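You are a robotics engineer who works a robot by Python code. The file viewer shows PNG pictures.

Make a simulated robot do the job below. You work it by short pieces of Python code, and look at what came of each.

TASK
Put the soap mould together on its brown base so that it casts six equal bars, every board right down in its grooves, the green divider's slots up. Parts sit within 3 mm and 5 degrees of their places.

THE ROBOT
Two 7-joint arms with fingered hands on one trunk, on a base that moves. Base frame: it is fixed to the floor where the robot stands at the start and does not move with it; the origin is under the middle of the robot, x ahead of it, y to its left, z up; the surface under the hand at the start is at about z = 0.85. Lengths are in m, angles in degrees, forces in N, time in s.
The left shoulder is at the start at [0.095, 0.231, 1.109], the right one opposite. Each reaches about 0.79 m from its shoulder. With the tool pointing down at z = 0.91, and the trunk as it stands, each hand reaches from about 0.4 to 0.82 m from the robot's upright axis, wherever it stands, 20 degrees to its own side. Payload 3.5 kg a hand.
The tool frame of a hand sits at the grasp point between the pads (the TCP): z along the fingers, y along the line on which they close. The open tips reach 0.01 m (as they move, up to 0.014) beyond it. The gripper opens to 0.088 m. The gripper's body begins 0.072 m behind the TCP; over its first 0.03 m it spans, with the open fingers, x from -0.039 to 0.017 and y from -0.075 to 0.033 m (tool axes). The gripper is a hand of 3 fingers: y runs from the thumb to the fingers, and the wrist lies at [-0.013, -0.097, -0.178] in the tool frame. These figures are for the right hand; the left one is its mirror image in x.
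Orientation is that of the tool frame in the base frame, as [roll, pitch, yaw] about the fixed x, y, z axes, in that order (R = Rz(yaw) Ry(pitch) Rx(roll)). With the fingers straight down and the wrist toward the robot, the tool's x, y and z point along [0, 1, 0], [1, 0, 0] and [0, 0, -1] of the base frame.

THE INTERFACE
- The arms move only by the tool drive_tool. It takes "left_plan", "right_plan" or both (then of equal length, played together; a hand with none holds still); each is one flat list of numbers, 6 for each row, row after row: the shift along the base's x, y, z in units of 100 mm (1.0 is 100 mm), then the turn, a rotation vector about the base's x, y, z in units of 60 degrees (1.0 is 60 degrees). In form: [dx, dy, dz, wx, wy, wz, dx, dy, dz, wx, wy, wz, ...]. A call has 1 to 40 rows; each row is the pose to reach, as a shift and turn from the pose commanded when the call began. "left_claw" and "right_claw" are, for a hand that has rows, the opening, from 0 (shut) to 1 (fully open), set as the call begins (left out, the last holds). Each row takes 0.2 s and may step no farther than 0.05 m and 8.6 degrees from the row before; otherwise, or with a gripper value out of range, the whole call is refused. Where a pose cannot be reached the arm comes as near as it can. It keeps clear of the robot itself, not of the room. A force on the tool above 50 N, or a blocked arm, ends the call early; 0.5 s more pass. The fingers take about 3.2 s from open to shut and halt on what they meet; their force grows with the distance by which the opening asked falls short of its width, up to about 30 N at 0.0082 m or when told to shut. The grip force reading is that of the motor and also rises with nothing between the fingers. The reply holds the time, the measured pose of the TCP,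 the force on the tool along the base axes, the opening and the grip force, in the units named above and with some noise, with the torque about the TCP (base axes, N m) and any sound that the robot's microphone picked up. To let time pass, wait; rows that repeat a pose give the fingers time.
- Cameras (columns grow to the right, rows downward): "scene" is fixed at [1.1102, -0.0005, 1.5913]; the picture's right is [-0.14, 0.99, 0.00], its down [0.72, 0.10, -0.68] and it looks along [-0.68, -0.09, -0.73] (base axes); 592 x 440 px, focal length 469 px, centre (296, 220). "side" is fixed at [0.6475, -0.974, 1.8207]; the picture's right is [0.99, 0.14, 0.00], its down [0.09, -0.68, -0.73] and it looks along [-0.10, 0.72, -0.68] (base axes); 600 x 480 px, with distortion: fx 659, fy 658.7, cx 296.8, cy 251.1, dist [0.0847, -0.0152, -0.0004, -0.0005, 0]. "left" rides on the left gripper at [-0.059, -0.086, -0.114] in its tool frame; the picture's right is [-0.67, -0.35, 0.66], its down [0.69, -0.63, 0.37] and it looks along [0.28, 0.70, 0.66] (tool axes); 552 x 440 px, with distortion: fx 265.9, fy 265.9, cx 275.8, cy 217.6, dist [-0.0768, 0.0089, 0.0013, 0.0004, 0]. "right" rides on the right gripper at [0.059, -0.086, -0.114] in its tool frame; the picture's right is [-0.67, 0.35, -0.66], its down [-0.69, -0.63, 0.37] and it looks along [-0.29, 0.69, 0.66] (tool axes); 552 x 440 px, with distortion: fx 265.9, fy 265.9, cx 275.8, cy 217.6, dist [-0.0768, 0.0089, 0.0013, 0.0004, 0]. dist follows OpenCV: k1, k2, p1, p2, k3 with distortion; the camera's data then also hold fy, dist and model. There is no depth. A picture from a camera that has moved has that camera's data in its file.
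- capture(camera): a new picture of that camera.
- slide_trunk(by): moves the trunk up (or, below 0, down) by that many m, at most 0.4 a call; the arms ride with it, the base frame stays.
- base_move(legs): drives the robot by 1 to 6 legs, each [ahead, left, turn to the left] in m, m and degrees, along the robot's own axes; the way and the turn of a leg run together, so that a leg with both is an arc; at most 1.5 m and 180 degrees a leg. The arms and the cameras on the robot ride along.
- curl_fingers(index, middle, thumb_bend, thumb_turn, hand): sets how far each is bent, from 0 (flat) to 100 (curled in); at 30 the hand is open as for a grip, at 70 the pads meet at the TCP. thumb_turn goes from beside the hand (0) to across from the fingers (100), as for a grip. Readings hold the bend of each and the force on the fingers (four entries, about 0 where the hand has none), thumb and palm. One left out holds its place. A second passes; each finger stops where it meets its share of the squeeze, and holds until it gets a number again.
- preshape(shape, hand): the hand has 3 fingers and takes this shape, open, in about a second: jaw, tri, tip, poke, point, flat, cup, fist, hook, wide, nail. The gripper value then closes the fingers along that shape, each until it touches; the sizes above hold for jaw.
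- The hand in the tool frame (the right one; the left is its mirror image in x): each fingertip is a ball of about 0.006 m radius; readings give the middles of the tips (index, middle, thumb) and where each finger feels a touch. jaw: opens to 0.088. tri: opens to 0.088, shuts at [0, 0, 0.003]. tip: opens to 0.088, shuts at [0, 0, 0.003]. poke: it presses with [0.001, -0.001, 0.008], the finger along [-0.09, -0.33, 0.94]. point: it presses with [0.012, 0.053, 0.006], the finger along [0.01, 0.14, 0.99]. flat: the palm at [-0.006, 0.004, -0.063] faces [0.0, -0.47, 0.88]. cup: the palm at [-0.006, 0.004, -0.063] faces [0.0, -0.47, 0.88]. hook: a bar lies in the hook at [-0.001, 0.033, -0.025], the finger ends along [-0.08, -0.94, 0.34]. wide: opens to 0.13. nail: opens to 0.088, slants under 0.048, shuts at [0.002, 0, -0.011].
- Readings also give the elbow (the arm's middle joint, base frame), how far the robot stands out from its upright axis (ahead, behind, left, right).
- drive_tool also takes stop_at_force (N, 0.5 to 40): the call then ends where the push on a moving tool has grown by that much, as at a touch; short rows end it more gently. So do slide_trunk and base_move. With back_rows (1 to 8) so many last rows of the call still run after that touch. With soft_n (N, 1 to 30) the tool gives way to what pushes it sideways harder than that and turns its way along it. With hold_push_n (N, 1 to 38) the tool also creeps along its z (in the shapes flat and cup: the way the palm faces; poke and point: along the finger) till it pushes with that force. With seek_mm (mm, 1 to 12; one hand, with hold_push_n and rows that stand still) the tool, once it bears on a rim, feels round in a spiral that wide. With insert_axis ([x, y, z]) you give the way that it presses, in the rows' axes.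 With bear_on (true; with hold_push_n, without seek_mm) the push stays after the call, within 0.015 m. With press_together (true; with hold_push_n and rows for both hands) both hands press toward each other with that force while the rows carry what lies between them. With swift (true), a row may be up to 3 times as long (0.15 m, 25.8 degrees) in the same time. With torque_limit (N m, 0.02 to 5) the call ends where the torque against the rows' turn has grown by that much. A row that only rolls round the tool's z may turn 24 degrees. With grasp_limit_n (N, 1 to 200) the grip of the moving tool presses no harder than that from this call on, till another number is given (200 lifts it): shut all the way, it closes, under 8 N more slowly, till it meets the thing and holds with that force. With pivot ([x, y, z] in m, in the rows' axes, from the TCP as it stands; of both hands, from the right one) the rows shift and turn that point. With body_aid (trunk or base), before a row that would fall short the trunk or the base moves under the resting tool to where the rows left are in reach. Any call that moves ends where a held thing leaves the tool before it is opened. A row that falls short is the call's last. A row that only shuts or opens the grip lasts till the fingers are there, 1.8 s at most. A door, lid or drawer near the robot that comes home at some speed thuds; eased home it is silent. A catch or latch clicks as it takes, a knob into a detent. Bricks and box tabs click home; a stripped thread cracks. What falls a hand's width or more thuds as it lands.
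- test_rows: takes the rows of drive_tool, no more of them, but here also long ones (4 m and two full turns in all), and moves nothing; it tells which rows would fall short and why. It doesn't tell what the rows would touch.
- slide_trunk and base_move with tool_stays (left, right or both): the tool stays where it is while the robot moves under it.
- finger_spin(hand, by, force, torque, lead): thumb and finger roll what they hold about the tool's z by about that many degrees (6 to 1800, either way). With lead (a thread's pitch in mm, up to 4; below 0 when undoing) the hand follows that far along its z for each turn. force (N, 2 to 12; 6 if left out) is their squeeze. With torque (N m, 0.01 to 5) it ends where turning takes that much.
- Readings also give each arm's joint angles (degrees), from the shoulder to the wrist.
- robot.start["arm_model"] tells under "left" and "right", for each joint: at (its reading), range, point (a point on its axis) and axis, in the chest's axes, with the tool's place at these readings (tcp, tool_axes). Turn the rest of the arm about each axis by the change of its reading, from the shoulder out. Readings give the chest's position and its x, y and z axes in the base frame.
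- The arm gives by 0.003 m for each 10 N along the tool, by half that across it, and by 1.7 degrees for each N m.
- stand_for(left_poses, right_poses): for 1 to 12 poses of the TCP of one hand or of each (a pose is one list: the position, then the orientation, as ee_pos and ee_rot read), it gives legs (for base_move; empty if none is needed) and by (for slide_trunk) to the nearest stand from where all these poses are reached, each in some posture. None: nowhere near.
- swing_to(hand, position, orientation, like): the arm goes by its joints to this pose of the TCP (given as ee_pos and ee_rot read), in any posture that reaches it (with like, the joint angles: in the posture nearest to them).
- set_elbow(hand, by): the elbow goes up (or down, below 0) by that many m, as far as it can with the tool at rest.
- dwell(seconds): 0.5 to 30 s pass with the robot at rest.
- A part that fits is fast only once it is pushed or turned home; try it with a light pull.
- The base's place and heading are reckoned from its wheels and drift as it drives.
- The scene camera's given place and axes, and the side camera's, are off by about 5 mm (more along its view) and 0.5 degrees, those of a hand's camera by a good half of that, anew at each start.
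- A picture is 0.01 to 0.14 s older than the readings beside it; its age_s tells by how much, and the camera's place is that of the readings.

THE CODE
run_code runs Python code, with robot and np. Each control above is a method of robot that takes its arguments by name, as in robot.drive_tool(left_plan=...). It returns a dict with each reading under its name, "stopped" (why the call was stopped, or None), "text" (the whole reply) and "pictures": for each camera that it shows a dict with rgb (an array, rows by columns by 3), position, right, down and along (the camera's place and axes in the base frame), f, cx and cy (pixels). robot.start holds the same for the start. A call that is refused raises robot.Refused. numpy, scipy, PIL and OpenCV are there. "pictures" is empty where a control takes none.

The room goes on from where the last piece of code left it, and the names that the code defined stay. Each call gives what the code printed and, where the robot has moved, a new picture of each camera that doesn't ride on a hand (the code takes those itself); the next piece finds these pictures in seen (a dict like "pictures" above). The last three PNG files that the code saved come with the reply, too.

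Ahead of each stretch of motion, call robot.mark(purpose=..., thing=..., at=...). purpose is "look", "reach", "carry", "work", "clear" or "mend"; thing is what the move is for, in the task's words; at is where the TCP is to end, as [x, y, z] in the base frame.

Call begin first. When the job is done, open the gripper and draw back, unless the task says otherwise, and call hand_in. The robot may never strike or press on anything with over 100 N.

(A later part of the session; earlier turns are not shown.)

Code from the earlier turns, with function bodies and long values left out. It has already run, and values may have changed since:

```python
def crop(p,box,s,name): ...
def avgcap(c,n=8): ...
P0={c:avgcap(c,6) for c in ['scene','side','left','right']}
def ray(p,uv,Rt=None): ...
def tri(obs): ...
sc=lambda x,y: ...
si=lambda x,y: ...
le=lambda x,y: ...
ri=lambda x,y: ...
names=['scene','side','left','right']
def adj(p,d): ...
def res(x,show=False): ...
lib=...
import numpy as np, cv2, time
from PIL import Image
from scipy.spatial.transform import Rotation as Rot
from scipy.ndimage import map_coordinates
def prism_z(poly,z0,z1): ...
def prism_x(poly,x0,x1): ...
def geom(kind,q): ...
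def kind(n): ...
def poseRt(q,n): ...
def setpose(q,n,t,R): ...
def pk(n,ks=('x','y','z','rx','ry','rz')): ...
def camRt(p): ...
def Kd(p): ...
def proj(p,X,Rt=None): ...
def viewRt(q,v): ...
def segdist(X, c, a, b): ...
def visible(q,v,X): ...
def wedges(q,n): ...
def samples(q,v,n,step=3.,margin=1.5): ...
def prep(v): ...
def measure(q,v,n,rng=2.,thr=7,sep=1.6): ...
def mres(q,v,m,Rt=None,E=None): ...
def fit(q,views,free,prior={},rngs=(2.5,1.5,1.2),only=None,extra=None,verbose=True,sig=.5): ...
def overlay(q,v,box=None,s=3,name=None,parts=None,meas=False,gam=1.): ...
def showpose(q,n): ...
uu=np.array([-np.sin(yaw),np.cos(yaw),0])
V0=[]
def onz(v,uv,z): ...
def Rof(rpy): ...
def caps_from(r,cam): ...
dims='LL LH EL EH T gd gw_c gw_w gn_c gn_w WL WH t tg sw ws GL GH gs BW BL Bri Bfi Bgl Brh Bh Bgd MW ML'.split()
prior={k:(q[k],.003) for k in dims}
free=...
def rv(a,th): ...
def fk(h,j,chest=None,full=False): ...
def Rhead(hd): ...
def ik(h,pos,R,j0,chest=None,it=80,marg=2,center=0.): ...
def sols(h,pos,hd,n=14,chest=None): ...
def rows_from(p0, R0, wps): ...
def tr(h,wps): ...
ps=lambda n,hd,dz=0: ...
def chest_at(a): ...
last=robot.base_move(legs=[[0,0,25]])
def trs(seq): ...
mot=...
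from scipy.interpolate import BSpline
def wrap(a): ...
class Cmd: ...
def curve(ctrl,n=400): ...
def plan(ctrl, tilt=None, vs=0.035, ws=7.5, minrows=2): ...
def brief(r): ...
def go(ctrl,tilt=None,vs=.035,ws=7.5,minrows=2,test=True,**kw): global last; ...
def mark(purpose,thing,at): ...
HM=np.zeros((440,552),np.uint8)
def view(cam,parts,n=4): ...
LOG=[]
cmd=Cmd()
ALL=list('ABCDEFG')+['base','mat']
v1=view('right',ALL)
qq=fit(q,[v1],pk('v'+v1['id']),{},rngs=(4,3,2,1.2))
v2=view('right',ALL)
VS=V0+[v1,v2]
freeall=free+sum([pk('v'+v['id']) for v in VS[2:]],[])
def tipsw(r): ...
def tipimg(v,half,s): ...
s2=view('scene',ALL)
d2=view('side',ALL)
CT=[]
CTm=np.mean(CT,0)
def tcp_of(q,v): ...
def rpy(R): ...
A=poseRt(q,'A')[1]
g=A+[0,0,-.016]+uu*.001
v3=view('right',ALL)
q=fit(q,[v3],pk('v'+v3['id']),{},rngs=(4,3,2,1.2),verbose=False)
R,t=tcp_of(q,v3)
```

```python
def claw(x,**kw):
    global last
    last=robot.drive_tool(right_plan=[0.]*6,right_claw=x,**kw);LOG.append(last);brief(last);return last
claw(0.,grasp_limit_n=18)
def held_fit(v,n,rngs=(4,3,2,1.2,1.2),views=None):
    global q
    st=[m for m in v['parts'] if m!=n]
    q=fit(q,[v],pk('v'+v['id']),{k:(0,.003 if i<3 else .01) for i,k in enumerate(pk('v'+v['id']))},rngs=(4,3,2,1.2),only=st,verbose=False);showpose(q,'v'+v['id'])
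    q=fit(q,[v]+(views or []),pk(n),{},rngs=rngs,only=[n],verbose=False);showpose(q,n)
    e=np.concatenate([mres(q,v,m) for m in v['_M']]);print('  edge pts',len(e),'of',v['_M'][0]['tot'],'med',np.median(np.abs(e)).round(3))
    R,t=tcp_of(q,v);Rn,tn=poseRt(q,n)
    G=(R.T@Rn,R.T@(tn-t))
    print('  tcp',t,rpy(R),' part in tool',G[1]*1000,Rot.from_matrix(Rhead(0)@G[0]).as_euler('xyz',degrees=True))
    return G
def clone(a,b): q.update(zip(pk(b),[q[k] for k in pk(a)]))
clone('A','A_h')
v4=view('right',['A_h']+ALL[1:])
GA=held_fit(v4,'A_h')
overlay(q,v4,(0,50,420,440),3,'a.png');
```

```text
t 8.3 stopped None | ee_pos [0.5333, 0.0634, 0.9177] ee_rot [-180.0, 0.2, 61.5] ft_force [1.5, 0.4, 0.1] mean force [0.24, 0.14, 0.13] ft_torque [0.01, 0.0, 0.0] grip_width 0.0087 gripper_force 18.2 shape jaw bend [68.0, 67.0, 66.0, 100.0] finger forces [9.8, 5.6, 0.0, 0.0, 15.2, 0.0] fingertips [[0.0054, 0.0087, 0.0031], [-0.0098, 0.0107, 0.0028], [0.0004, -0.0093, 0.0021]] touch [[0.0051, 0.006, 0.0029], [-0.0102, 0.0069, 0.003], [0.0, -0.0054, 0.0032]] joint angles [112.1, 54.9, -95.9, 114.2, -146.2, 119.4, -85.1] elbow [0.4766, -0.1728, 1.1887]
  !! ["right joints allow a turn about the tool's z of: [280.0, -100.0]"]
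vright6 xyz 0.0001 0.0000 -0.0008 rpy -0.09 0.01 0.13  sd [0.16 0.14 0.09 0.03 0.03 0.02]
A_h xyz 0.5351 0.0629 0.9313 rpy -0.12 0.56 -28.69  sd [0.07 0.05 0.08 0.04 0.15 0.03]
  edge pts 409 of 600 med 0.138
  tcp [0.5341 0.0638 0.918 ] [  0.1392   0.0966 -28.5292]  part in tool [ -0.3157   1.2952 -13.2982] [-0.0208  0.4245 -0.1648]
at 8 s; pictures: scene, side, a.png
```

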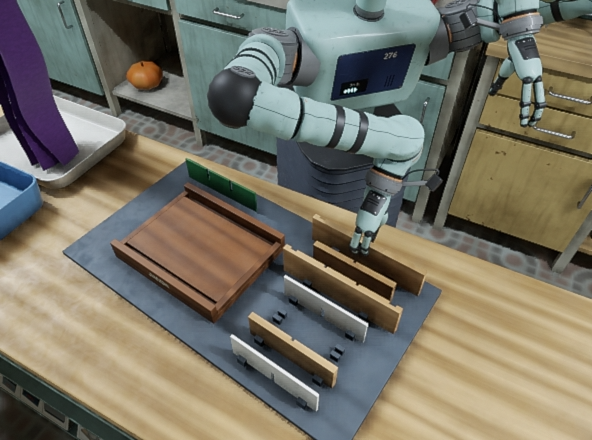

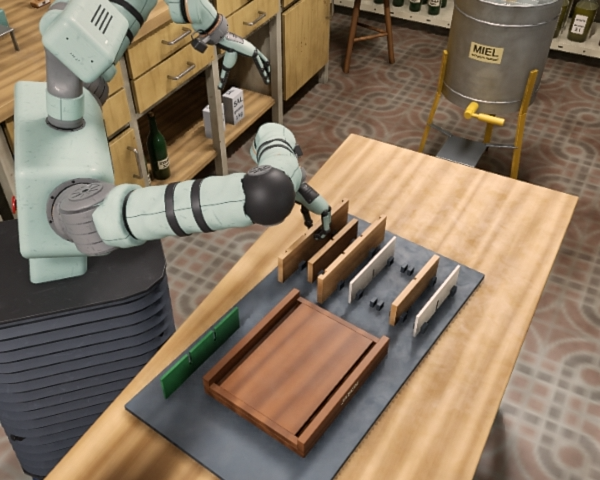

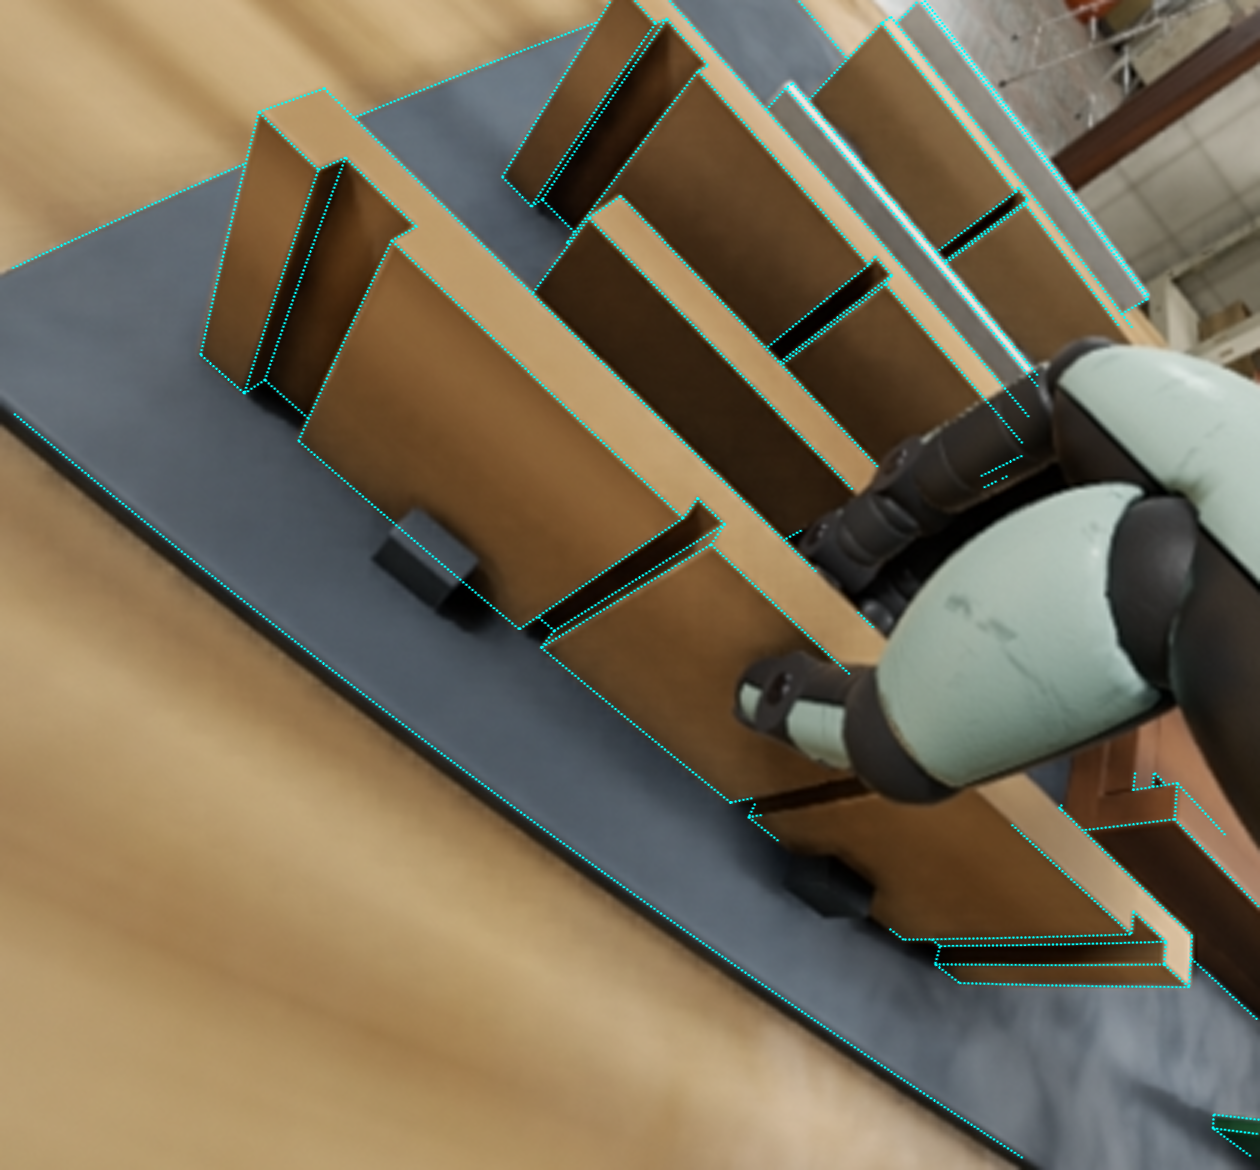

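```python
def cmdR(): return Rhead(cmd.h)@Rot.from_rotvec(cmd.tilt).as_matrix()
def boxdist(q,n,X):
    Rp,tp=poseRt(q,n);_,B=geom(kind(n),q);o=(X-tp)@Rp
    return min(np.linalg.norm(np.maximum(np.maximum(lo-o,o-hi),0),axis=1).min() for lo,hi in B)
def clear_check(ctrl,n,G,others,tilt=None,**kw):
    rows,_,_=plan(ctrl,tilt,**kw);rows=np.r_[np.zeros(6),rows].reshape(-1,6)
    rows=np.array([a+(b-a)*s for a,b in zip(rows[:-1],rows[1:]) for s in(.25,.5,.75,1)])
    E,_=geom(kind(n),q);X=np.concatenate([E[:,0]+(E[:,1]-E[:,0])*s for s in np.linspace(0,1,25)])@G[0].T+G[1]
    out={m:9 for m in others}
    for r in rows:
        W=X@(Rot.from_rotvec(np.radians(r[3:]*60)).as_matrix()@cmdR()).T+cmd.p+r[:3]/10
        for m in others: out[m]=min(out[m],boxdist(q,m,W))
    print('clearance mm',{m:round(float(d)*1000) for m,d in out.items()})
def Rz(a): return Rot.from_euler('z',a,degrees=True).as_matrix()
def cmd_for(Rp,tp,G,hnear,v=None):
    # command that puts the held part at (Rp,tp); with v: corrected by the offset between command and seen pose in that view
    R=Rp@G[0].T;t=tp-R@G[1]
    if v is not None:
        Ra,ta=tcp_of(q,v);R=R@Ra.T@(Rhead(v['cmd'][1])@Rot.from_rotvec(v['cmd'][2]).as_matrix());t=t-ta+v['cmd'][0]
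    h=hnear+wrap(rpy(R)[2]-hnear)
    return (*t,h),Rot.from_matrix(Rhead(h).T@R).as_rotvec()
VS+= [v3]
freeall=free+sum([pk('v'+v['id']) for v in VS[2:]],[])
q=fit(q,VS,freeall,prior,rngs=(1.2,1.2))
print({k:float(round(q[k]*1000,1)) for k in dims})
for n in ['A','base','camright']: showpose(q,n)
GA=held_fit(v4,'A_h')
Rb,tb=poseRt(q,'base');gc=(q['Bri']+q['Bfi'])/2
tgt,tl=cmd_for(Rb,tb+Rb@[gc-.001,0,q['Brh']+.010+q['LH']],GA,-28,v4)
print(tgt,np.degrees(tl))
zt=1.035
ctrl=[(*cmd.p[:2],cmd.p[2]+.05,cmd.h),(*cmd.p[:2],zt,cmd.h),(*tgt[:2],zt-.02,tgt[3]),tgt]
clear_check(ctrl,'A',GA,['B','C','D','E','base'])
mark('carry','first long side board',tb+Rb@[gc,0,.042])
go(ctrl)
def predict(n,G,v):
    R,t=tcp_of(q,v);setpose(q,n,t+R@G[1],R@G[0])
v5=view('right',['A_h']+ALL[1:]);predict('A_h',GA,v5)
overlay(q,v5,(0,50,470,440),2.8,'a.png');
```

```text
rng 1.2 n 6930 med|e| 0.079 -> 0.076
rng 1.2 n 6945 med|e| 0.076 -> 0.077
{'LL': 236.0, 'LH': 67.2, 'EL': 166.8, 'EH': 55.9, 'T': 11.8, 'gd': 5.0, 'gw_c': 100.7, 'gw_w': 13.5, 'gn_c': 32.6, 'gn_w': 6.2, 'WL': 166.5, 'WH': 54.6, 't': 5.0, 'tg': 4.5, 'sw': 6.3, 'ws': 28.1, 'GL': 197.6, 'GH': 55.0, 'gs': 27.0, 'BW': 210.6, 'BL': 260.5, 'Bri': 92.6, 'Bfi': 78.8, 'Bgl': 238.8, 'Brh': 15.5, 'Bh': 27.8, 'Bgd': 12.7, 'MW': 357.4, 'ML': 656.2}
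A xyz 0.5345 0.0629 0.9310 rpy 0.00 0.00 -28.38  sd [0.96 0.95 1.92 0.   0.   0.12]
base xyz 0.5457 -0.2588 0.8913 rpy 0.00 0.00 -28.19  sd [1.04 1.03 1.94 0.   0.   0.12]
camright xyz 0.0009 -0.0014 0.0035 rpy -0.17 -0.29 0.21  sd [1.44 1.13 1.5  0.1  0.08 0.1 ]
vright6 xyz 0.0001 -0.0000 -0.0005 rpy -0.07 0.01 0.09  sd [0.16 0.13 0.09 0.03 0.03 0.02]
A_h xyz 0.5349 0.0625 0.9312 rpy -0.07 0.70 -28.66  sd [0.07 0.05 0.08 0.04 0.15 0.03]
  edge pts 411 of 603 med 0.118
  tcp [0.5344 0.0636 0.9178] [  0.1343   0.112  -28.4878]  part in tool [ -0.7594   1.0018 -13.3403] [ 0.0417  0.5642 -0.1679]
(np.float64(0.6207202181274594), np.float64(-0.297249418805775), np.float64(0.9680147652371256), np.float64(-27.9145692089362)) [-0.6985  0.0673  0.0004]
clearance mm {'B': 36, 'C': 41, 'D': 49, 'E': 52, 'base': 7}
rows 16 cmd [ 0.6207 -0.2972  0.968 ] -27.91 [0. 0. 0.]
t 12.0 stopped None | ee_pos [0.6192, -0.2988, 0.9698] ee_rot [-179.7, -0.1, 62.1] ft_force [0.0, 0.0, -1.1] ft_torque [-0.02, 0.0, 0.01] grip_width 0.0086 gripper_force 18.0 shape jaw bend [68.0, 67.0, 66.0, 100.0] finger forces [9.5, 5.9, 0.1, 0.0, 15.3, 0.1] fingertips [[0.0054, 0.0087, 0.0031], [-0.0092, 0.0101, 0.0027], [0.0004, -0.0093, 0.0021]] touch [[0.0047, 0.0062, 0.0027], [-0.009, 0.0061, 0.003], [0.0001, -0.0063, 0.0017]] joint angles [115.2, 119.0, -105.8, 117.1, -139.5, 87.4, -126.6] elbow [0.3001, -0.4394, 1.1772]
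  !! ["right joints allow a turn about the tool's z of: [320.0, -40.0]"]
at 12 s; pictures: scene, side, a.png
```

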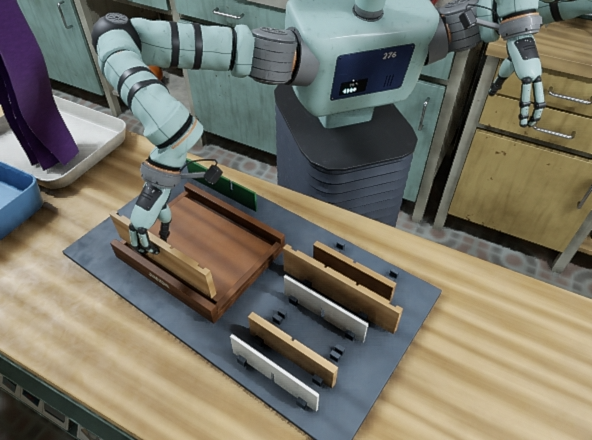

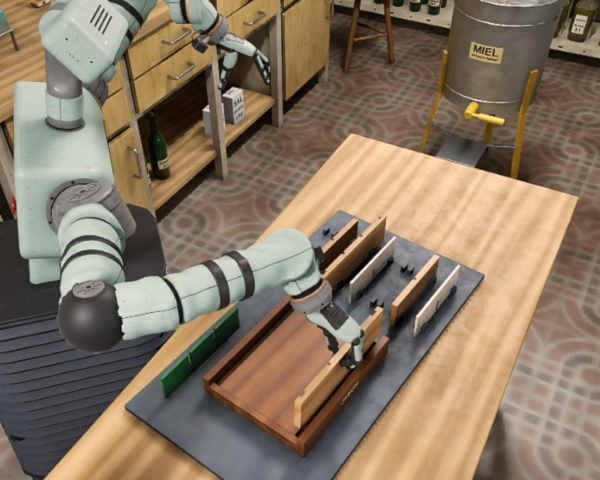

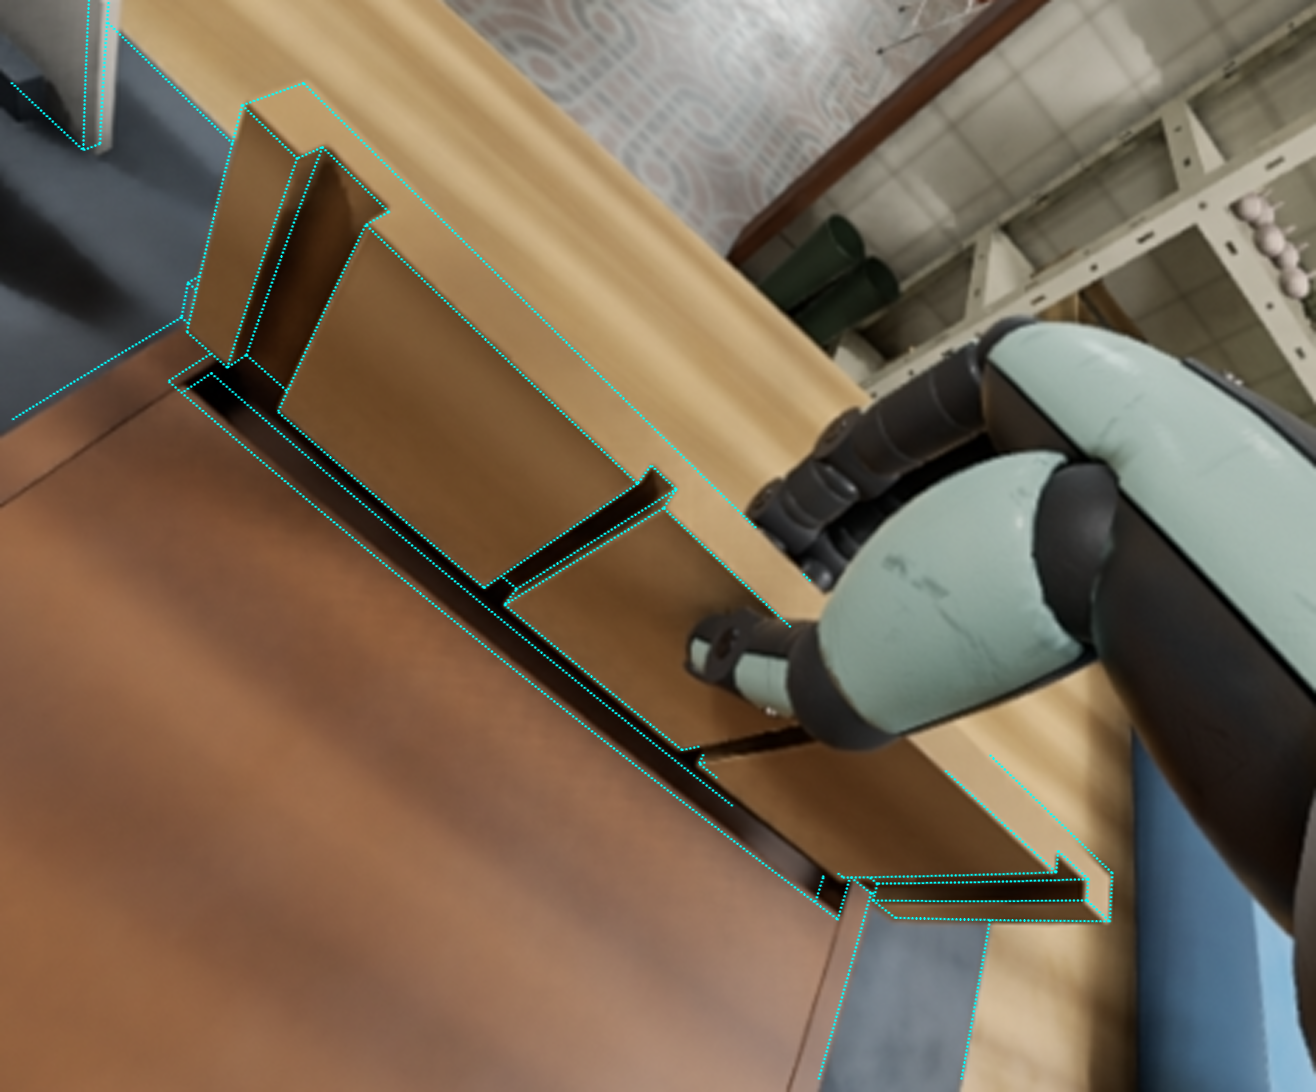

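```python
def inbase(n,flip=0):
    Rb,tb=poseRt(q,'base');R,t=poseRt(q,n);k=kind(n)
    L,H={'long':(q['LL'],q['LH']),'end':(q['EL'],q['EH']),'white':(q['WL'],q['WH']),'green':(q['GL'],q['GH'])}[k]
    f=lambda p:np.round(Rb.T@(t+R@p-tb)*1000,1)
    print('  %s in base: top'%n,f([0,0,0]),'bottom',f([0,0,-H]),'ends',f([0,L/2,-H]),f([0,-L/2,-H]),'rpy',Rot.from_matrix(Rb.T@R).as_euler('xyz',degrees=True).round(2))
def joint(v,fx,n,G,also=(),big=7):
    global q
    pv={k:(0,.002 if i<3 else .005) for i,k in enumerate(pk('v'+v['id']))}
    st=[m for m in v['parts'] if m!=n]
    predict(n,G,v)
    q=fit(q,[v],pk(n),{},rngs=(5,3,2,1.2),only=[n],verbose=False)
    R,t=tcp_of(q,v);Rn,tn=poseRt(q,n);G=(R.T@Rn,R.T@(tn-t))
    q=fit(q,fx,pk(n),{k:(q[k],.003 if i<3 else .01) for i,k in enumerate(pk(n))},rngs=(2.5,1.5,1.2),only=[n],verbose=False);print('fixed cams only:');inbase(n);sdf=[round(float(fit.sd[k]*1000),2) for k in pk(n)[:3]];print('   sd',sdf)
    predict(n,G,v)
    for rg in(big,5,3,2,1.2):
        q=fit(q,[v],pk('v'+v['id']),pv,rngs=(rg,),only=st,verbose=False);predict(n,G,v)
    print('hand cam only:');inbase(n);showpose(q,'v'+v['id'])
    pa={k:(q[k],.001 if i<3 else .01) for m in also for i,k in enumerate(pk(m))}
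    q=fit(q,[v]+fx,pk('v'+v['id'])+pk(n)+list(pa),{**pv,**pa},rngs=(1.5,1.2),verbose=False)
    print('joint:');inbase(n);showpose(q,'v'+v['id']);showpose(q,n)
    for m in also: inbase(m)
    print('  res',[(w['cam'],m['n'],len(m['I']),float(np.median(np.abs(mres(q,w,m))).round(2))) for w in [v]+fx for m in w['_M'] if m['n'] in(n,'base',*also)])
    R,t=tcp_of(q,v);Rn,tn=poseRt(q,n);G=(R.T@Rn,R.T@(tn-t))
    print('  tcp',t,rpy(R),' part in tool',G[1]*1000,Rot.from_matrix(Rhead(0)@G[0]).as_euler('xyz',degrees=True))
    return G
parts=['A_h']+ALL[1:]
fx=[view('scene',parts),view('side',parts)]
GA=joint(v5,fx,'A_h',GA)
overlay(q,v5,(0,0,470,440),2.8,'a.png',gam=.6)
def around(v,X,half,s,**kw):
    c=proj(v,X,viewRt(q,v))[0].astype(int);h,w=v['rgb'].shape[:2];c=np.clip(c,half,[w-half,h-half]);return overlay(q,v,(c[0]-half,c[1]-half,c[0]+half,c[1]+half),s,**kw)
Image.fromarray(np.hstack([around(w,poseRt(q,'A_h')[1]-[0,0,.04],80,5,gam=.7) for w in fx])).save('b.png')
```

```text
fixed cams only:
  A_h in base: top [85.2  1.2 91.9] bottom [83.2  1.6 24.8] ends [ 83.7 119.6  25.5] [  82.7 -116.4   24.2] rpy [ 0.31  1.67 -0.25]
   sd [0.19, 0.21, 0.4]
hand cam only:
  A_h in base: top [86.2 -1.4 89.9] bottom [84.7 -1.1 22.8] ends [ 85.7 116.9  23.3] [  83.6 -119.1   22.3] rpy [ 0.23  1.34 -0.49]
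vright7 xyz -0.0010 0.0008 0.0014 rpy -0.25 0.08 0.06  sd [0.45 0.6  0.19 0.11 0.09 0.04]
joint:
  A_h in base: top [84.7 -1.9 90.6] bottom [84.  -1.4 23.4] ends [ 84.7 116.6  24.3] [  83.4 -119.4   22.5] rpy [ 0.42  0.57 -0.33]
vright7 xyz -0.0016 0.0034 -0.0000 rpy 0.36 0.43 0.27  sd [0.35 0.45 0.14 0.09 0.08 0.03]
A_h xyz 0.6195 -0.3005 0.9819 rpy 0.42 0.57 -28.52  sd [0.18 0.25 0.14 0.06 0.11 0.04]
  res [('right', 'A_h', 467, 0.13), ('right', 'base', 123, 0.33), ('scene', 'A_h', 80, 0.21), ('scene', 'base', 243, 0.09), ('side', 'A_h', 75, 0.11), ('side', 'base', 235, 0.09)]
  tcp [ 0.6191 -0.2994  0.9685] [ -0.2277  -0.1349 -28.0191]  part in tool [ -0.7882   0.8889 -13.4191] [ 0.2858  0.7955 -0.501 ]
at 12 s; pictures: a.png, b.png
```

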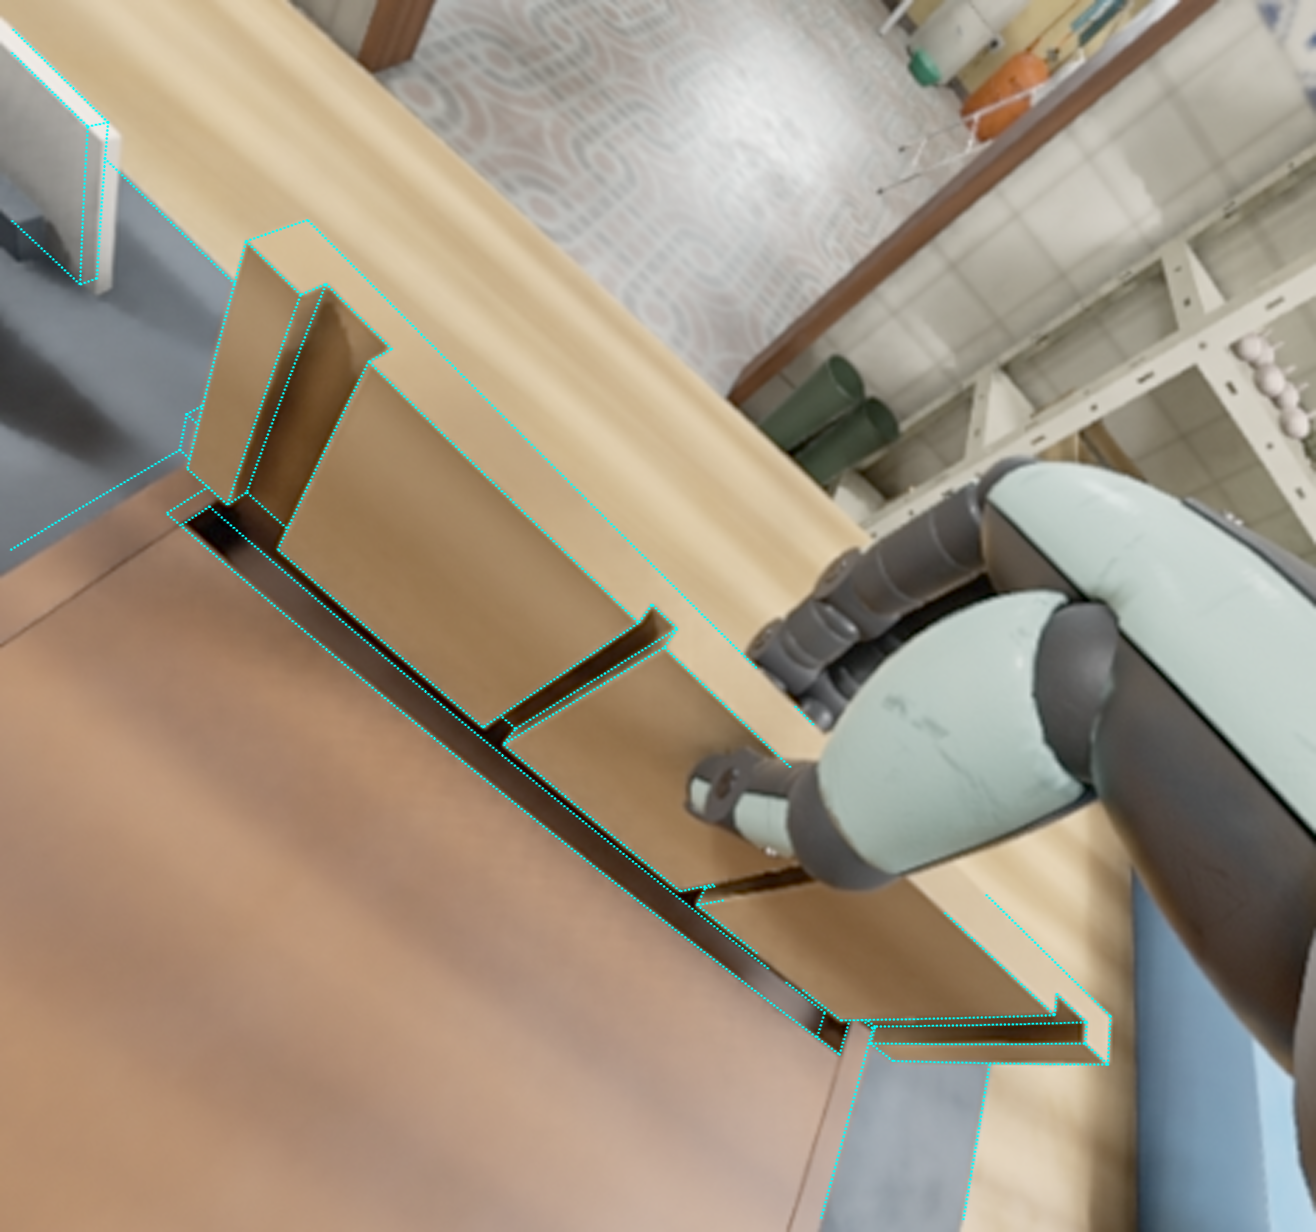

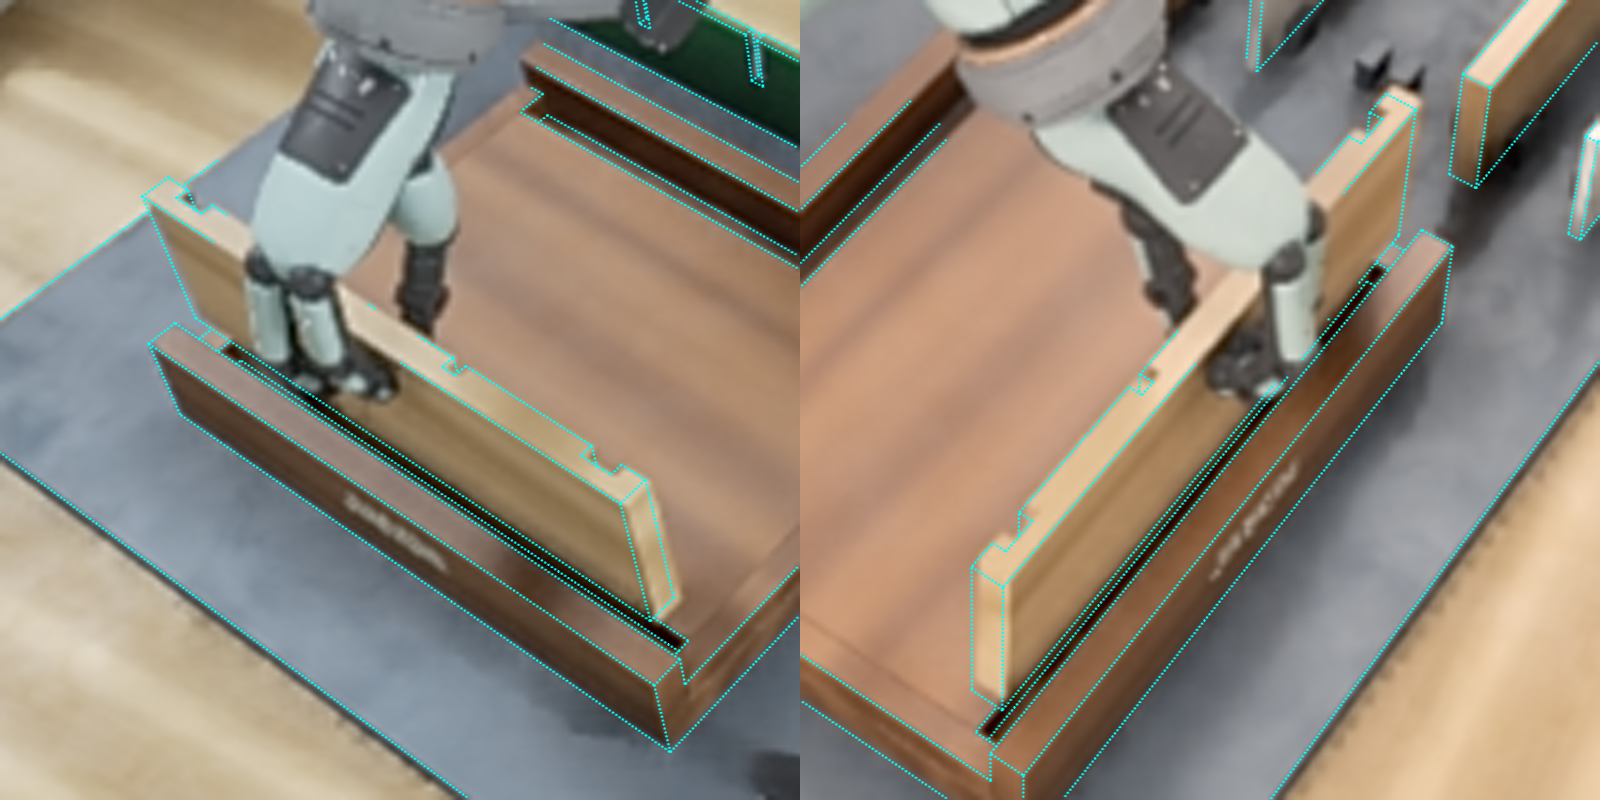

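```python
lib=lib.replace("    ok=(sc.max(1)>0)&(g1>thr)&(near>sep)","    g1=g1/(2*np.sqrt(np.clip(pr[ar,j+2].mean(1),3,255)/255))\n    ok=(sc.max(1)>0)&(g1>thr)&(near>sep)")
open('lib.py','w').write(lib);sd_=fit.sd;exec(lib);fit.sd=sd_
from scipy.ndimage import gaussian_filter
from scipy.optimize import minimize
def coarse(v,only,keys,sg,sigs=(2.5,1.2),starts=10):
    # chamfer-like search over `keys` (6 pose numbers), on blurred oriented gradients
    global q
    Sm={n:samples(q,v,n,step=4.) for n in only};Sm={n:s for n,s in Sm.items() if len(s[0])}
    nr=np.concatenate([np.c_[-s[3][:,1],s[3][:,0]] for s in Sm.values()])
    im=v['rgb'].astype(float);gx=gaussian_filter(im,(.8,.8,0),order=(0,1,0));gy=gaussian_filter(im,(.8,.8,0),order=(1,0,0))
    T=np.stack([(gx*gx).sum(2),2*(gx*gy).sum(2),(gy*gy).sum(2)],-1);T/=(T[...,0]+T[...,2]+150)[...,None]
    cf=np.c_[nr[:,0]**2,nr[:,0]*nr[:,1],nr[:,1]**2];x0=np.array([q[k] for k in keys]);sg=np.array(sg)
    Xl={}
    for n,s in Sm.items():
        E,_=geom(kind(n),q);Xl[n]=E[s[0],0]+(E[s[0],1]-E[s[0],0])*s[1][:,None]
    TT=[gaussian_filter(T,(s,s,0)) for s in sigs]+[T]
    def cost(z,Ts):
        qq=dict(q);qq.update(zip(keys,x0+z*sg));X=[]
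        for n in Sm: R,t=poseRt(qq,n);X.append(Xl[n]@R.T+t)
        uv=proj(v,np.concatenate(X),viewRt(qq,v))
        return -sum((map_coordinates(Ts[...,c],[uv[:,1]-.5,uv[:,0]-.5],order=1)*cf[:,c]).sum() for c in range(3))+.3*(z@z)
    best=None;rg=np.random.default_rng(1)
    for i in range(starts):
        z=rg.normal(0,1,len(keys))*(i>0)
        for Ts in TT: o=minimize(cost,z,args=(Ts,),method='L-BFGS-B',options=dict(maxiter=20,eps=1e-2));z=o.x
        if best is None or o.fun<best.fun: best=o
    q=dict(q);q.update(zip(keys,x0+best.x*sg));return -best.fun/len(nr)
def joint(v,fx,n,G,also=()):
    global q
    kv=pk('v'+v['id']);pv={k:(0,.002 if i<3 else .004) for i,k in enumerate(kv)}
    st=[m for m in v['parts'] if m!=n];q.update(zip(kv,[0.]*6))
    predict(n,G,v)
    coarse(v,[n],pk(n),[.0015]*3+[.015]*3,starts=3)
    q=fit(q,[v],pk(n),{},rngs=(2,1.2),only=[n],verbose=False)
    R,t=tcp_of(q,v);Rn,tn=poseRt(q,n);G=(R.T@Rn,R.T@(tn-t))
    coarse(v,st,kv,[.002]*3+[.003]*3);predict(n,G,v)
    for rg in(2,1.2):
        q=fit(q,[v],kv,pv,rngs=(rg,),only=st,verbose=False);predict(n,G,v)
    print('hand cam only:');inbase(n);showpose(q,'v'+v['id'])
    if fx:
        q=fit(q,fx,pk(n),{k:(q[k],.003 if i<3 else .01) for i,k in enumerate(pk(n))},rngs=(2,1.5,1.2),only=[n],verbose=False);print('fixed cams only:',[round(float(fit.sd[k]*1000),2) for k in pk(n)[:3]]);inbase(n)
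        predict(n,G,v)
    pa={k:(q[k],.001 if i<3 else .01) for m in also for i,k in enumerate(pk(m))}
    q=fit(q,[v]+fx,kv+pk(n)+list(pa),{**pv,**pa},rngs=(1.5,1.2),verbose=False)
    print('joint:');inbase(n);showpose(q,'v'+v['id']);showpose(q,n)
    for m in also: inbase(m)
    print('  res',[(w['cam'],m['n'],len(m['I']),float(np.median(np.abs(mres(q,w,m))).round(2))) for w in [v]+fx for m in w['_M'] if m['n'] in(n,'base',*also)])
    R,t=tcp_of(q,v);Rn,tn=poseRt(q,n);G=(R.T@Rn,R.T@(tn-t))
    print('  tcp',t,rpy(R),' part in tool',G[1]*1000,Rot.from_matrix(Rhead(0)@G[0]).as_euler('xyz',degrees=True))
    return G
t=time.time();GA=joint(v5,fx,'A_h',GA);print(time.time()-t)
overlay(q,v5,(0,0,470,440),2.8,'a.png',gam=.6);
```

```text
hand cam only:
  A_h in base: top [84.9  0.9 92.6] bottom [83.4  1.3 25.5] ends [ 83.8 119.3  26.3] [  83.1 -116.6   24.7] rpy [ 0.37  1.27 -0.17]
vright7 xyz -0.0008 -0.0000 -0.0021 rpy 0.08 -0.10 -0.03  sd [0.32 0.29 0.16 0.07 0.08 0.03]
fixed cams only: [0.19, 0.21, 0.39]
  A_h in base: top [85.2  1.3 92. ] bottom [83.2  1.6 24.9] ends [ 83.7 119.6  25.5] [  82.7 -116.3   24.3] rpy [ 0.31  1.73 -0.25]
joint:
  A_h in base: top [85.3  1.1 92.4] bottom [83.5  1.4 25.3] ends [ 84.  119.4  26. ] [  83.1 -116.6   24.7] rpy [ 0.31  1.47 -0.22]
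vright7 xyz -0.0007 -0.0005 -0.0018 rpy -0.05 -0.18 -0.07  sd [0.24 0.22 0.09 0.05 0.06 0.02]
A_h xyz 0.6214 -0.2982 0.9838 rpy 0.31 1.47 -28.41  sd [0.09 0.12 0.1  0.05 0.07 0.03]
  res [('right', 'A_h', 529, 0.12), ('right', 'base', 186, 0.1), ('scene', 'A_h', 90, 0.11), ('scene', 'base', 300, 0.1), ('side', 'A_h', 113, 0.12), ('side', 'base', 356, 0.14)]
  tcp [ 0.6206 -0.297   0.9706] [  0.5565  -0.1433 -27.8331]  part in tool [ -0.68     1.0927 -13.1779] [ 0.1744  0.9121 -0.5805]
16.83856987953186
at 12 s; pictures: a.png
```

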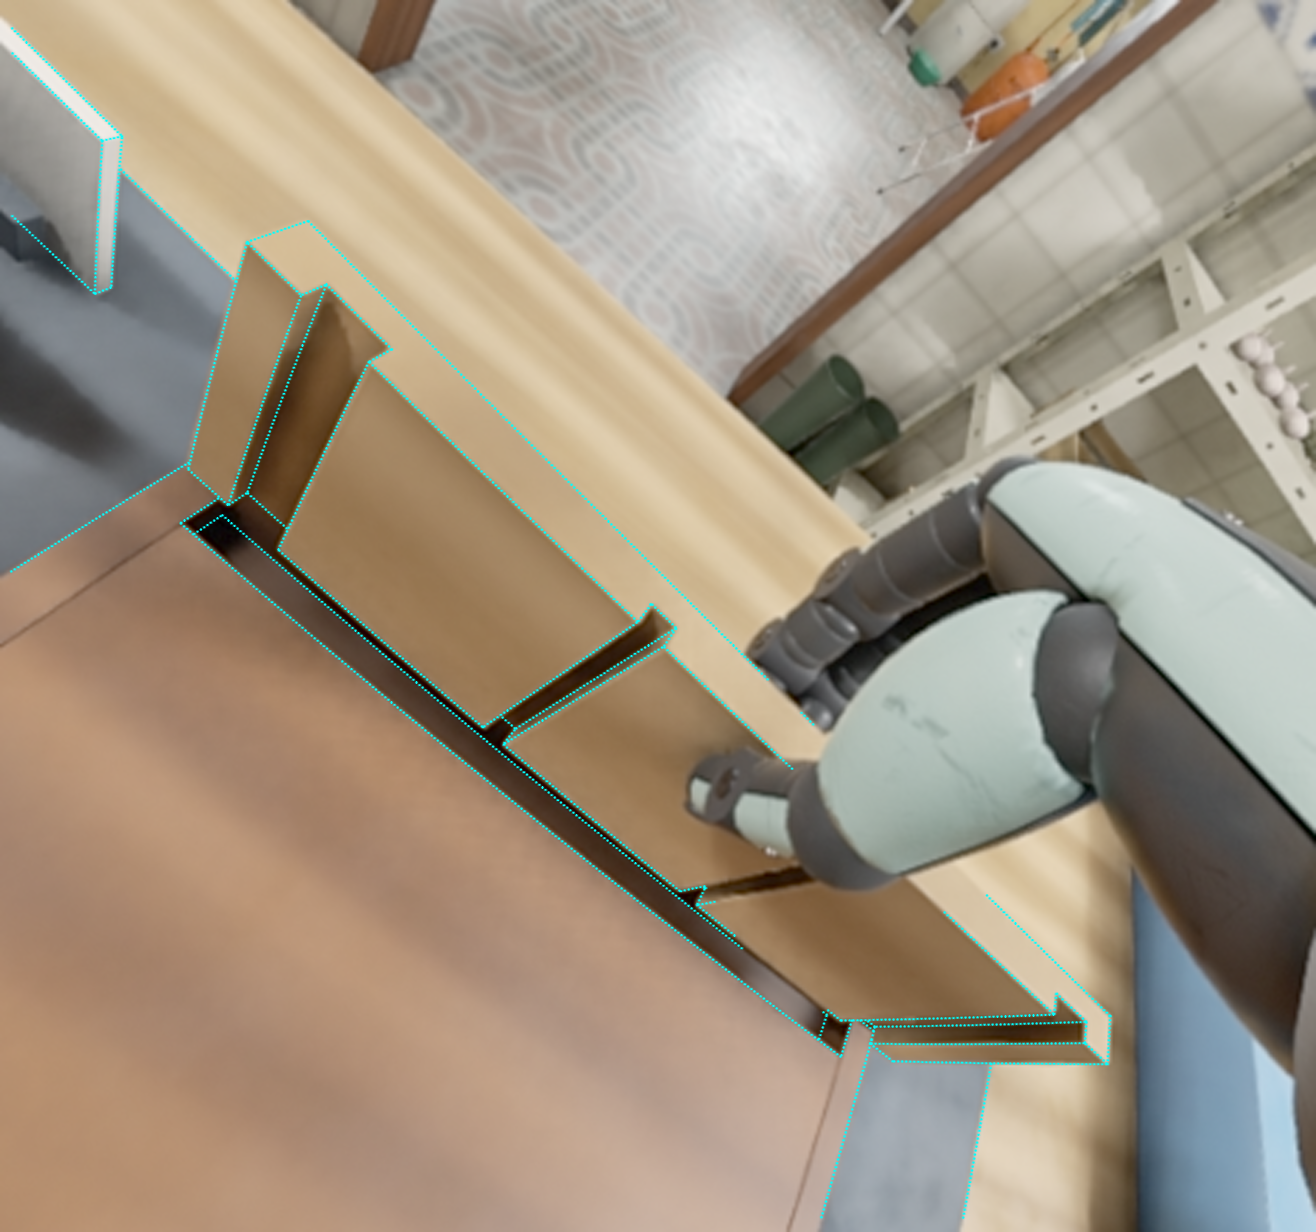

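```python
Rb,tb=poseRt(q,'base')
t1,tl=cmd_for(Rb,tb+Rb@[gc-.0005,0,.018+q['LH']],GA,-28,v5)
t2,tl=cmd_for(Rb,tb+Rb@[gc-.0002,0,.004+q['LH']],GA,-28,v5)
go([t1,t2],tilt=tl,vs=.008,stop_at_force=4)
v6=view('right',parts);fx=[view('scene',parts),view('side',parts)]
GA=joint(v6,fx,'A_h',GA)
overlay(q,v6,(0,0,470,440),2.4,'a.png',gam=.6);
```

```text
rows 5 cmd [ 0.6207 -0.2985  0.9467] -27.7 [-1.4673 -0.3247 -0.0042]
t 14.0 stopped None | ee_pos [0.6194, -0.2986, 0.9488] ee_rot [178.5, 0.3, 62.1] ft_force [-0.1, 0.6, -1.6] ft_torque [0.01, 0.03, -0.01] grip_width 0.009 gripper_force 18.2 shape jaw bend [68.0, 67.0, 65.0, 100.0] finger forces [9.4, 6.2, 0.0, 0.1, 15.5, 0.0] fingertips [[0.0041, 0.0093, 0.0029], [-0.0096, 0.0088, 0.0034], [0.0004, -0.0093, 0.0021]] touch [[0.0049, 0.0056, 0.0025], [-0.0103, 0.006, 0.0035], [0.0, -0.0063, 0.0026]] joint angles [112.5, 118.6, -108.0, 119.1, -143.0, 83.5, -120.6] elbow [0.2998, -0.4407, 1.1779]
  !! ["right joints allow a turn about the tool's z of: [300.0, -40.0]"]
hand cam only:
  A_h in base: top [84.9 -0.2 70.9] bottom [85.3 -0.7  3.8] ends [ 85.9 117.3   2.9] [  84.7 -118.7    4.7] rpy [-0.42 -0.32 -0.28]
vright10 xyz 0.0010 -0.0008 0.0003 rpy 0.05 -0.12 -0.03  sd [0.31 0.26 0.13 0.07 0.08 0.03]
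fixed cams only: [0.26, 0.23, 0.54]
  A_h in base: top [85.  -0.2 69.7] bottom [85.1 -0.7  2.6] ends [ 85.8 117.3   1.8] [  84.4 -118.6    3.4] rpy [-0.4  -0.09 -0.35]
joint:
  A_h in base: top [85.2 -0.1 70.7] bottom [85.4 -0.7  3.5] ends [ 86.1 117.3   2.6] [  84.7 -118.6    4.5] rpy [-0.46 -0.16 -0.33]
vright10 xyz 0.0011 -0.0011 0.0006 rpy -0.02 -0.20 -0.05  sd [0.27 0.23 0.09 0.06 0.07 0.02]
A_h xyz 0.6208 -0.2992 0.9620 rpy -0.46 -0.16 -28.52  sd [0.09 0.12 0.1  0.05 0.09 0.03]
  res [('right', 'A_h', 516, 0.14), ('right', 'base', 157, 0.08), ('scene', 'A_h', 70, 0.12), ('scene', 'base', 313, 0.11), ('side', 'A_h', 77, 0.13), ('side', 'base', 322, 0.14)]
  tcp [ 0.6204 -0.298   0.9488] [ -1.4035   0.2363 -27.8486]  part in tool [ -0.8952   1.2    -13.2038] [-0.236   1.2422 -0.6693]
at 14 s; pictures: scene, side, a.png
```

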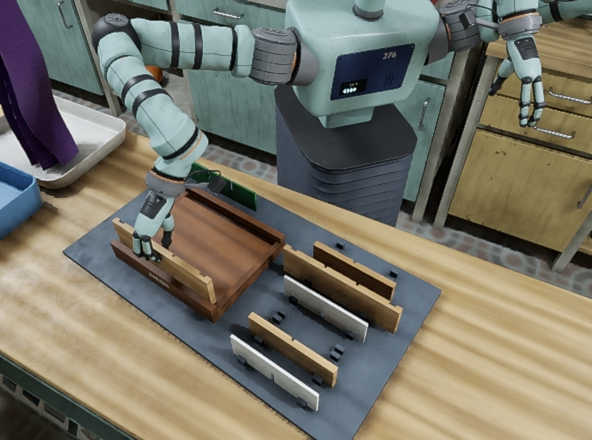

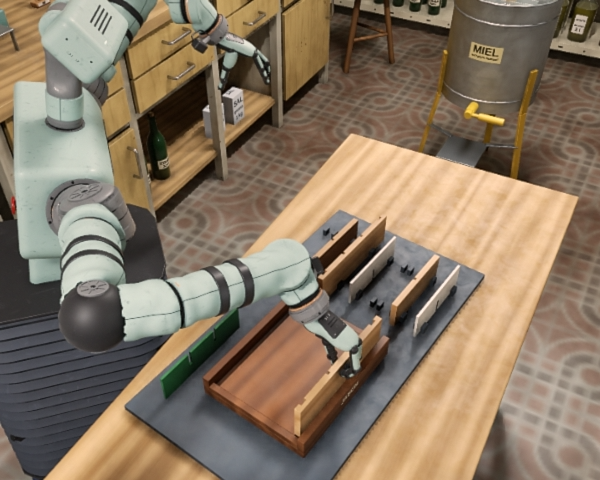

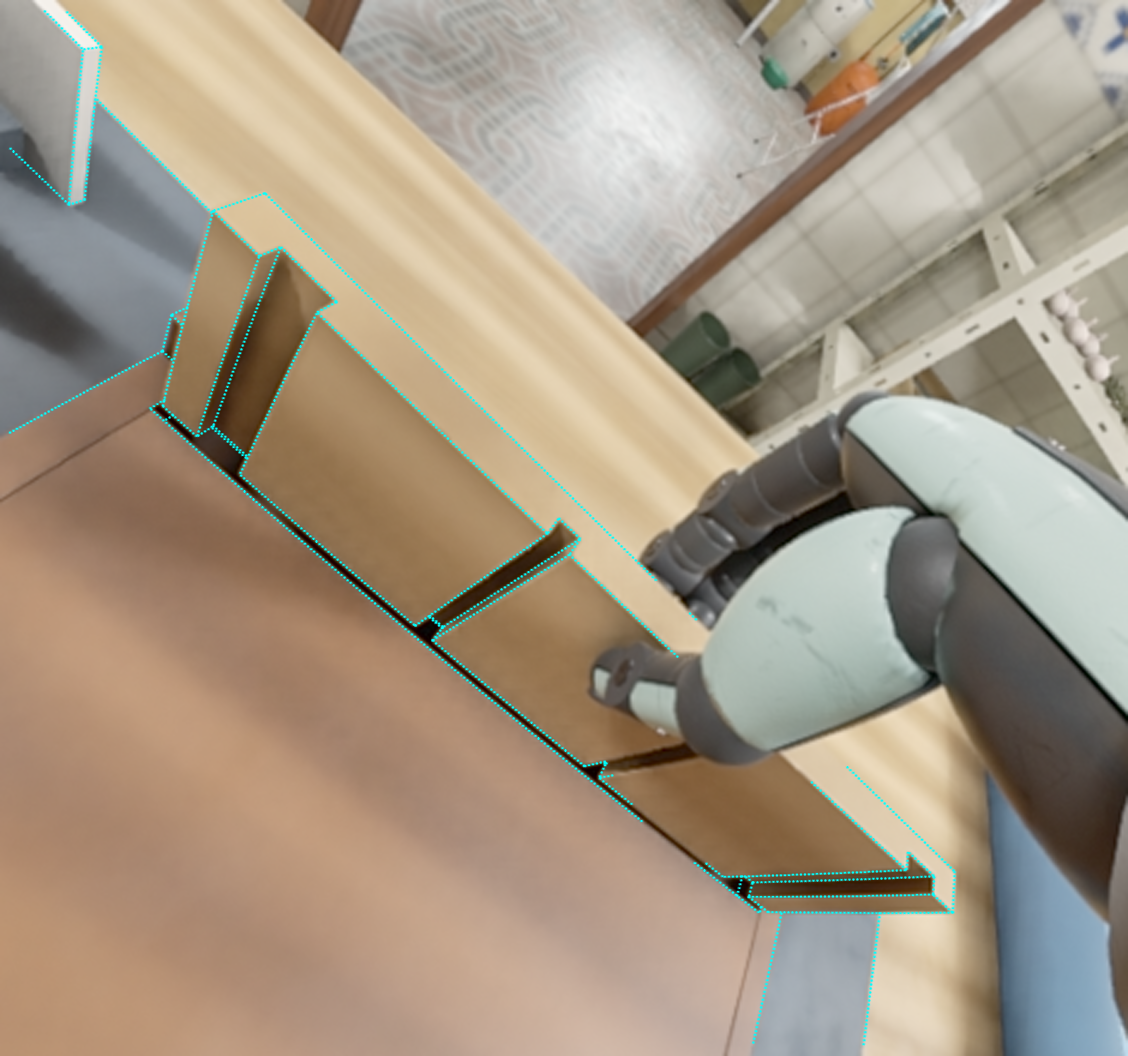

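```python
t1,tl=cmd_for(Rb@Rz(.1),tb+Rb@[gc+.0002,0,.002+q['LH']],GA,-28,v6)
t2,tl=cmd_for(Rb@Rz(.1),tb+Rb@[gc+.0002,0,-.0145+q['LH']],GA,-28,v6)
go([t1,t1,t2],tilt=tl,vs=.004,stop_at_force=5)
v7=view('right',parts);fx=[view('scene',parts),view('side',parts)]
GA=joint(v7,fx,'A_h',GA)
overlay(q,v7,(0,0,470,440),2.4,'a.png',gam=.6);
```

```text
rows 7 cmd [ 0.6209 -0.298   0.9372] -27.27 [-1.3099  0.1334  0.0015]
t 15.7 stopped stopped in row 6 (right hand): the force on the tool changed by as much as was asked; the commanded pose now lies on the row's line, as far along as the tool got | ee_pos [0.6209, -0.298, 0.9372] ee_rot [179.0, -0.1, 62.7] ft_force [-0.5, -0.8, -0.7] ft_torque [-0.03, 0.01, -0.01] grip_width 0.0091 gripper_force 18.2 shape jaw bend [68.0, 68.0, 65.0, 100.0] finger forces [9.4, 6.3, 0.0, 0.0, 15.8, 0.0] fingertips [[0.0041, 0.0093, 0.0029], [-0.0096, 0.0088, 0.0034], [-0.0006, -0.0094, 0.0028]] touch [[0.004, 0.0063, 0.0031], [-0.0098, 0.005, 0.002], [-0.0009, -0.0059, 0.002]] joint angles [111.2, 118.0, -108.8, 118.7, -142.4, 80.6, -118.9] elbow [0.3015, -0.4376, 1.1781]
  !! ["right joints allow a turn about the tool's z of: [300.0, -40.0]", "stopped in row 6 (right hand): the force on the tool changed by as much as was asked; the commanded pose now lies on the row's line, as far along as the tool got"]
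hand cam only:
  A_h in base: top [86.   1.3 60.7] bottom [85.7  0.1 -6.4] ends [ 85.2 118.1  -8.5] [  86.1 -117.9   -4.3] rpy [-1.02  0.31  0.2 ]
vright13 xyz 0.0001 0.0000 -0.0003 rpy 0.07 0.01 0.04  sd [0.37 0.25 0.12 0.06 0.09 0.03]
fixed cams only: [0.24, 0.25, 0.53]
  A_h in base: top [86.4  1.9 60. ] bottom [86.   0.8 -7.2] ends [ 85.9 118.8  -9.1] [  86.1 -117.2   -5.3] rpy [-0.92  0.31  0.06]
joint:
  A_h in base: top [86.4  1.6 60.2] bottom [85.8  0.3 -6.9] ends [ 85.5 118.3  -9.2] [  86.1 -117.6   -4.6] rpy [-1.11  0.47  0.15]
vright13 xyz -0.0003 -0.0003 -0.0000 rpy 0.03 0.05 0.01  sd [0.35 0.23 0.09 0.07 0.08 0.03]
A_h xyz 0.6226 -0.2982 0.9515 rpy -1.11 0.47 -28.04  sd [0.09 0.14 0.13 0.05 0.14 0.03]
  res [('right', 'A_h', 416, 0.13), ('right', 'base', 145, 0.1), ('scene', 'A_h', 67, 0.09), ('scene', 'base', 300, 0.12), ('side', 'A_h', 75, 0.09), ('side', 'base', 314, 0.16)]
  tcp [ 0.6222 -0.297   0.9383] [ -1.0383  -0.0832 -27.3299]  part in tool [ -0.8473   1.1474 -13.2469] [-1.206   1.5087 -0.7153]
at 16 s; pictures: scene, side, a.png
```

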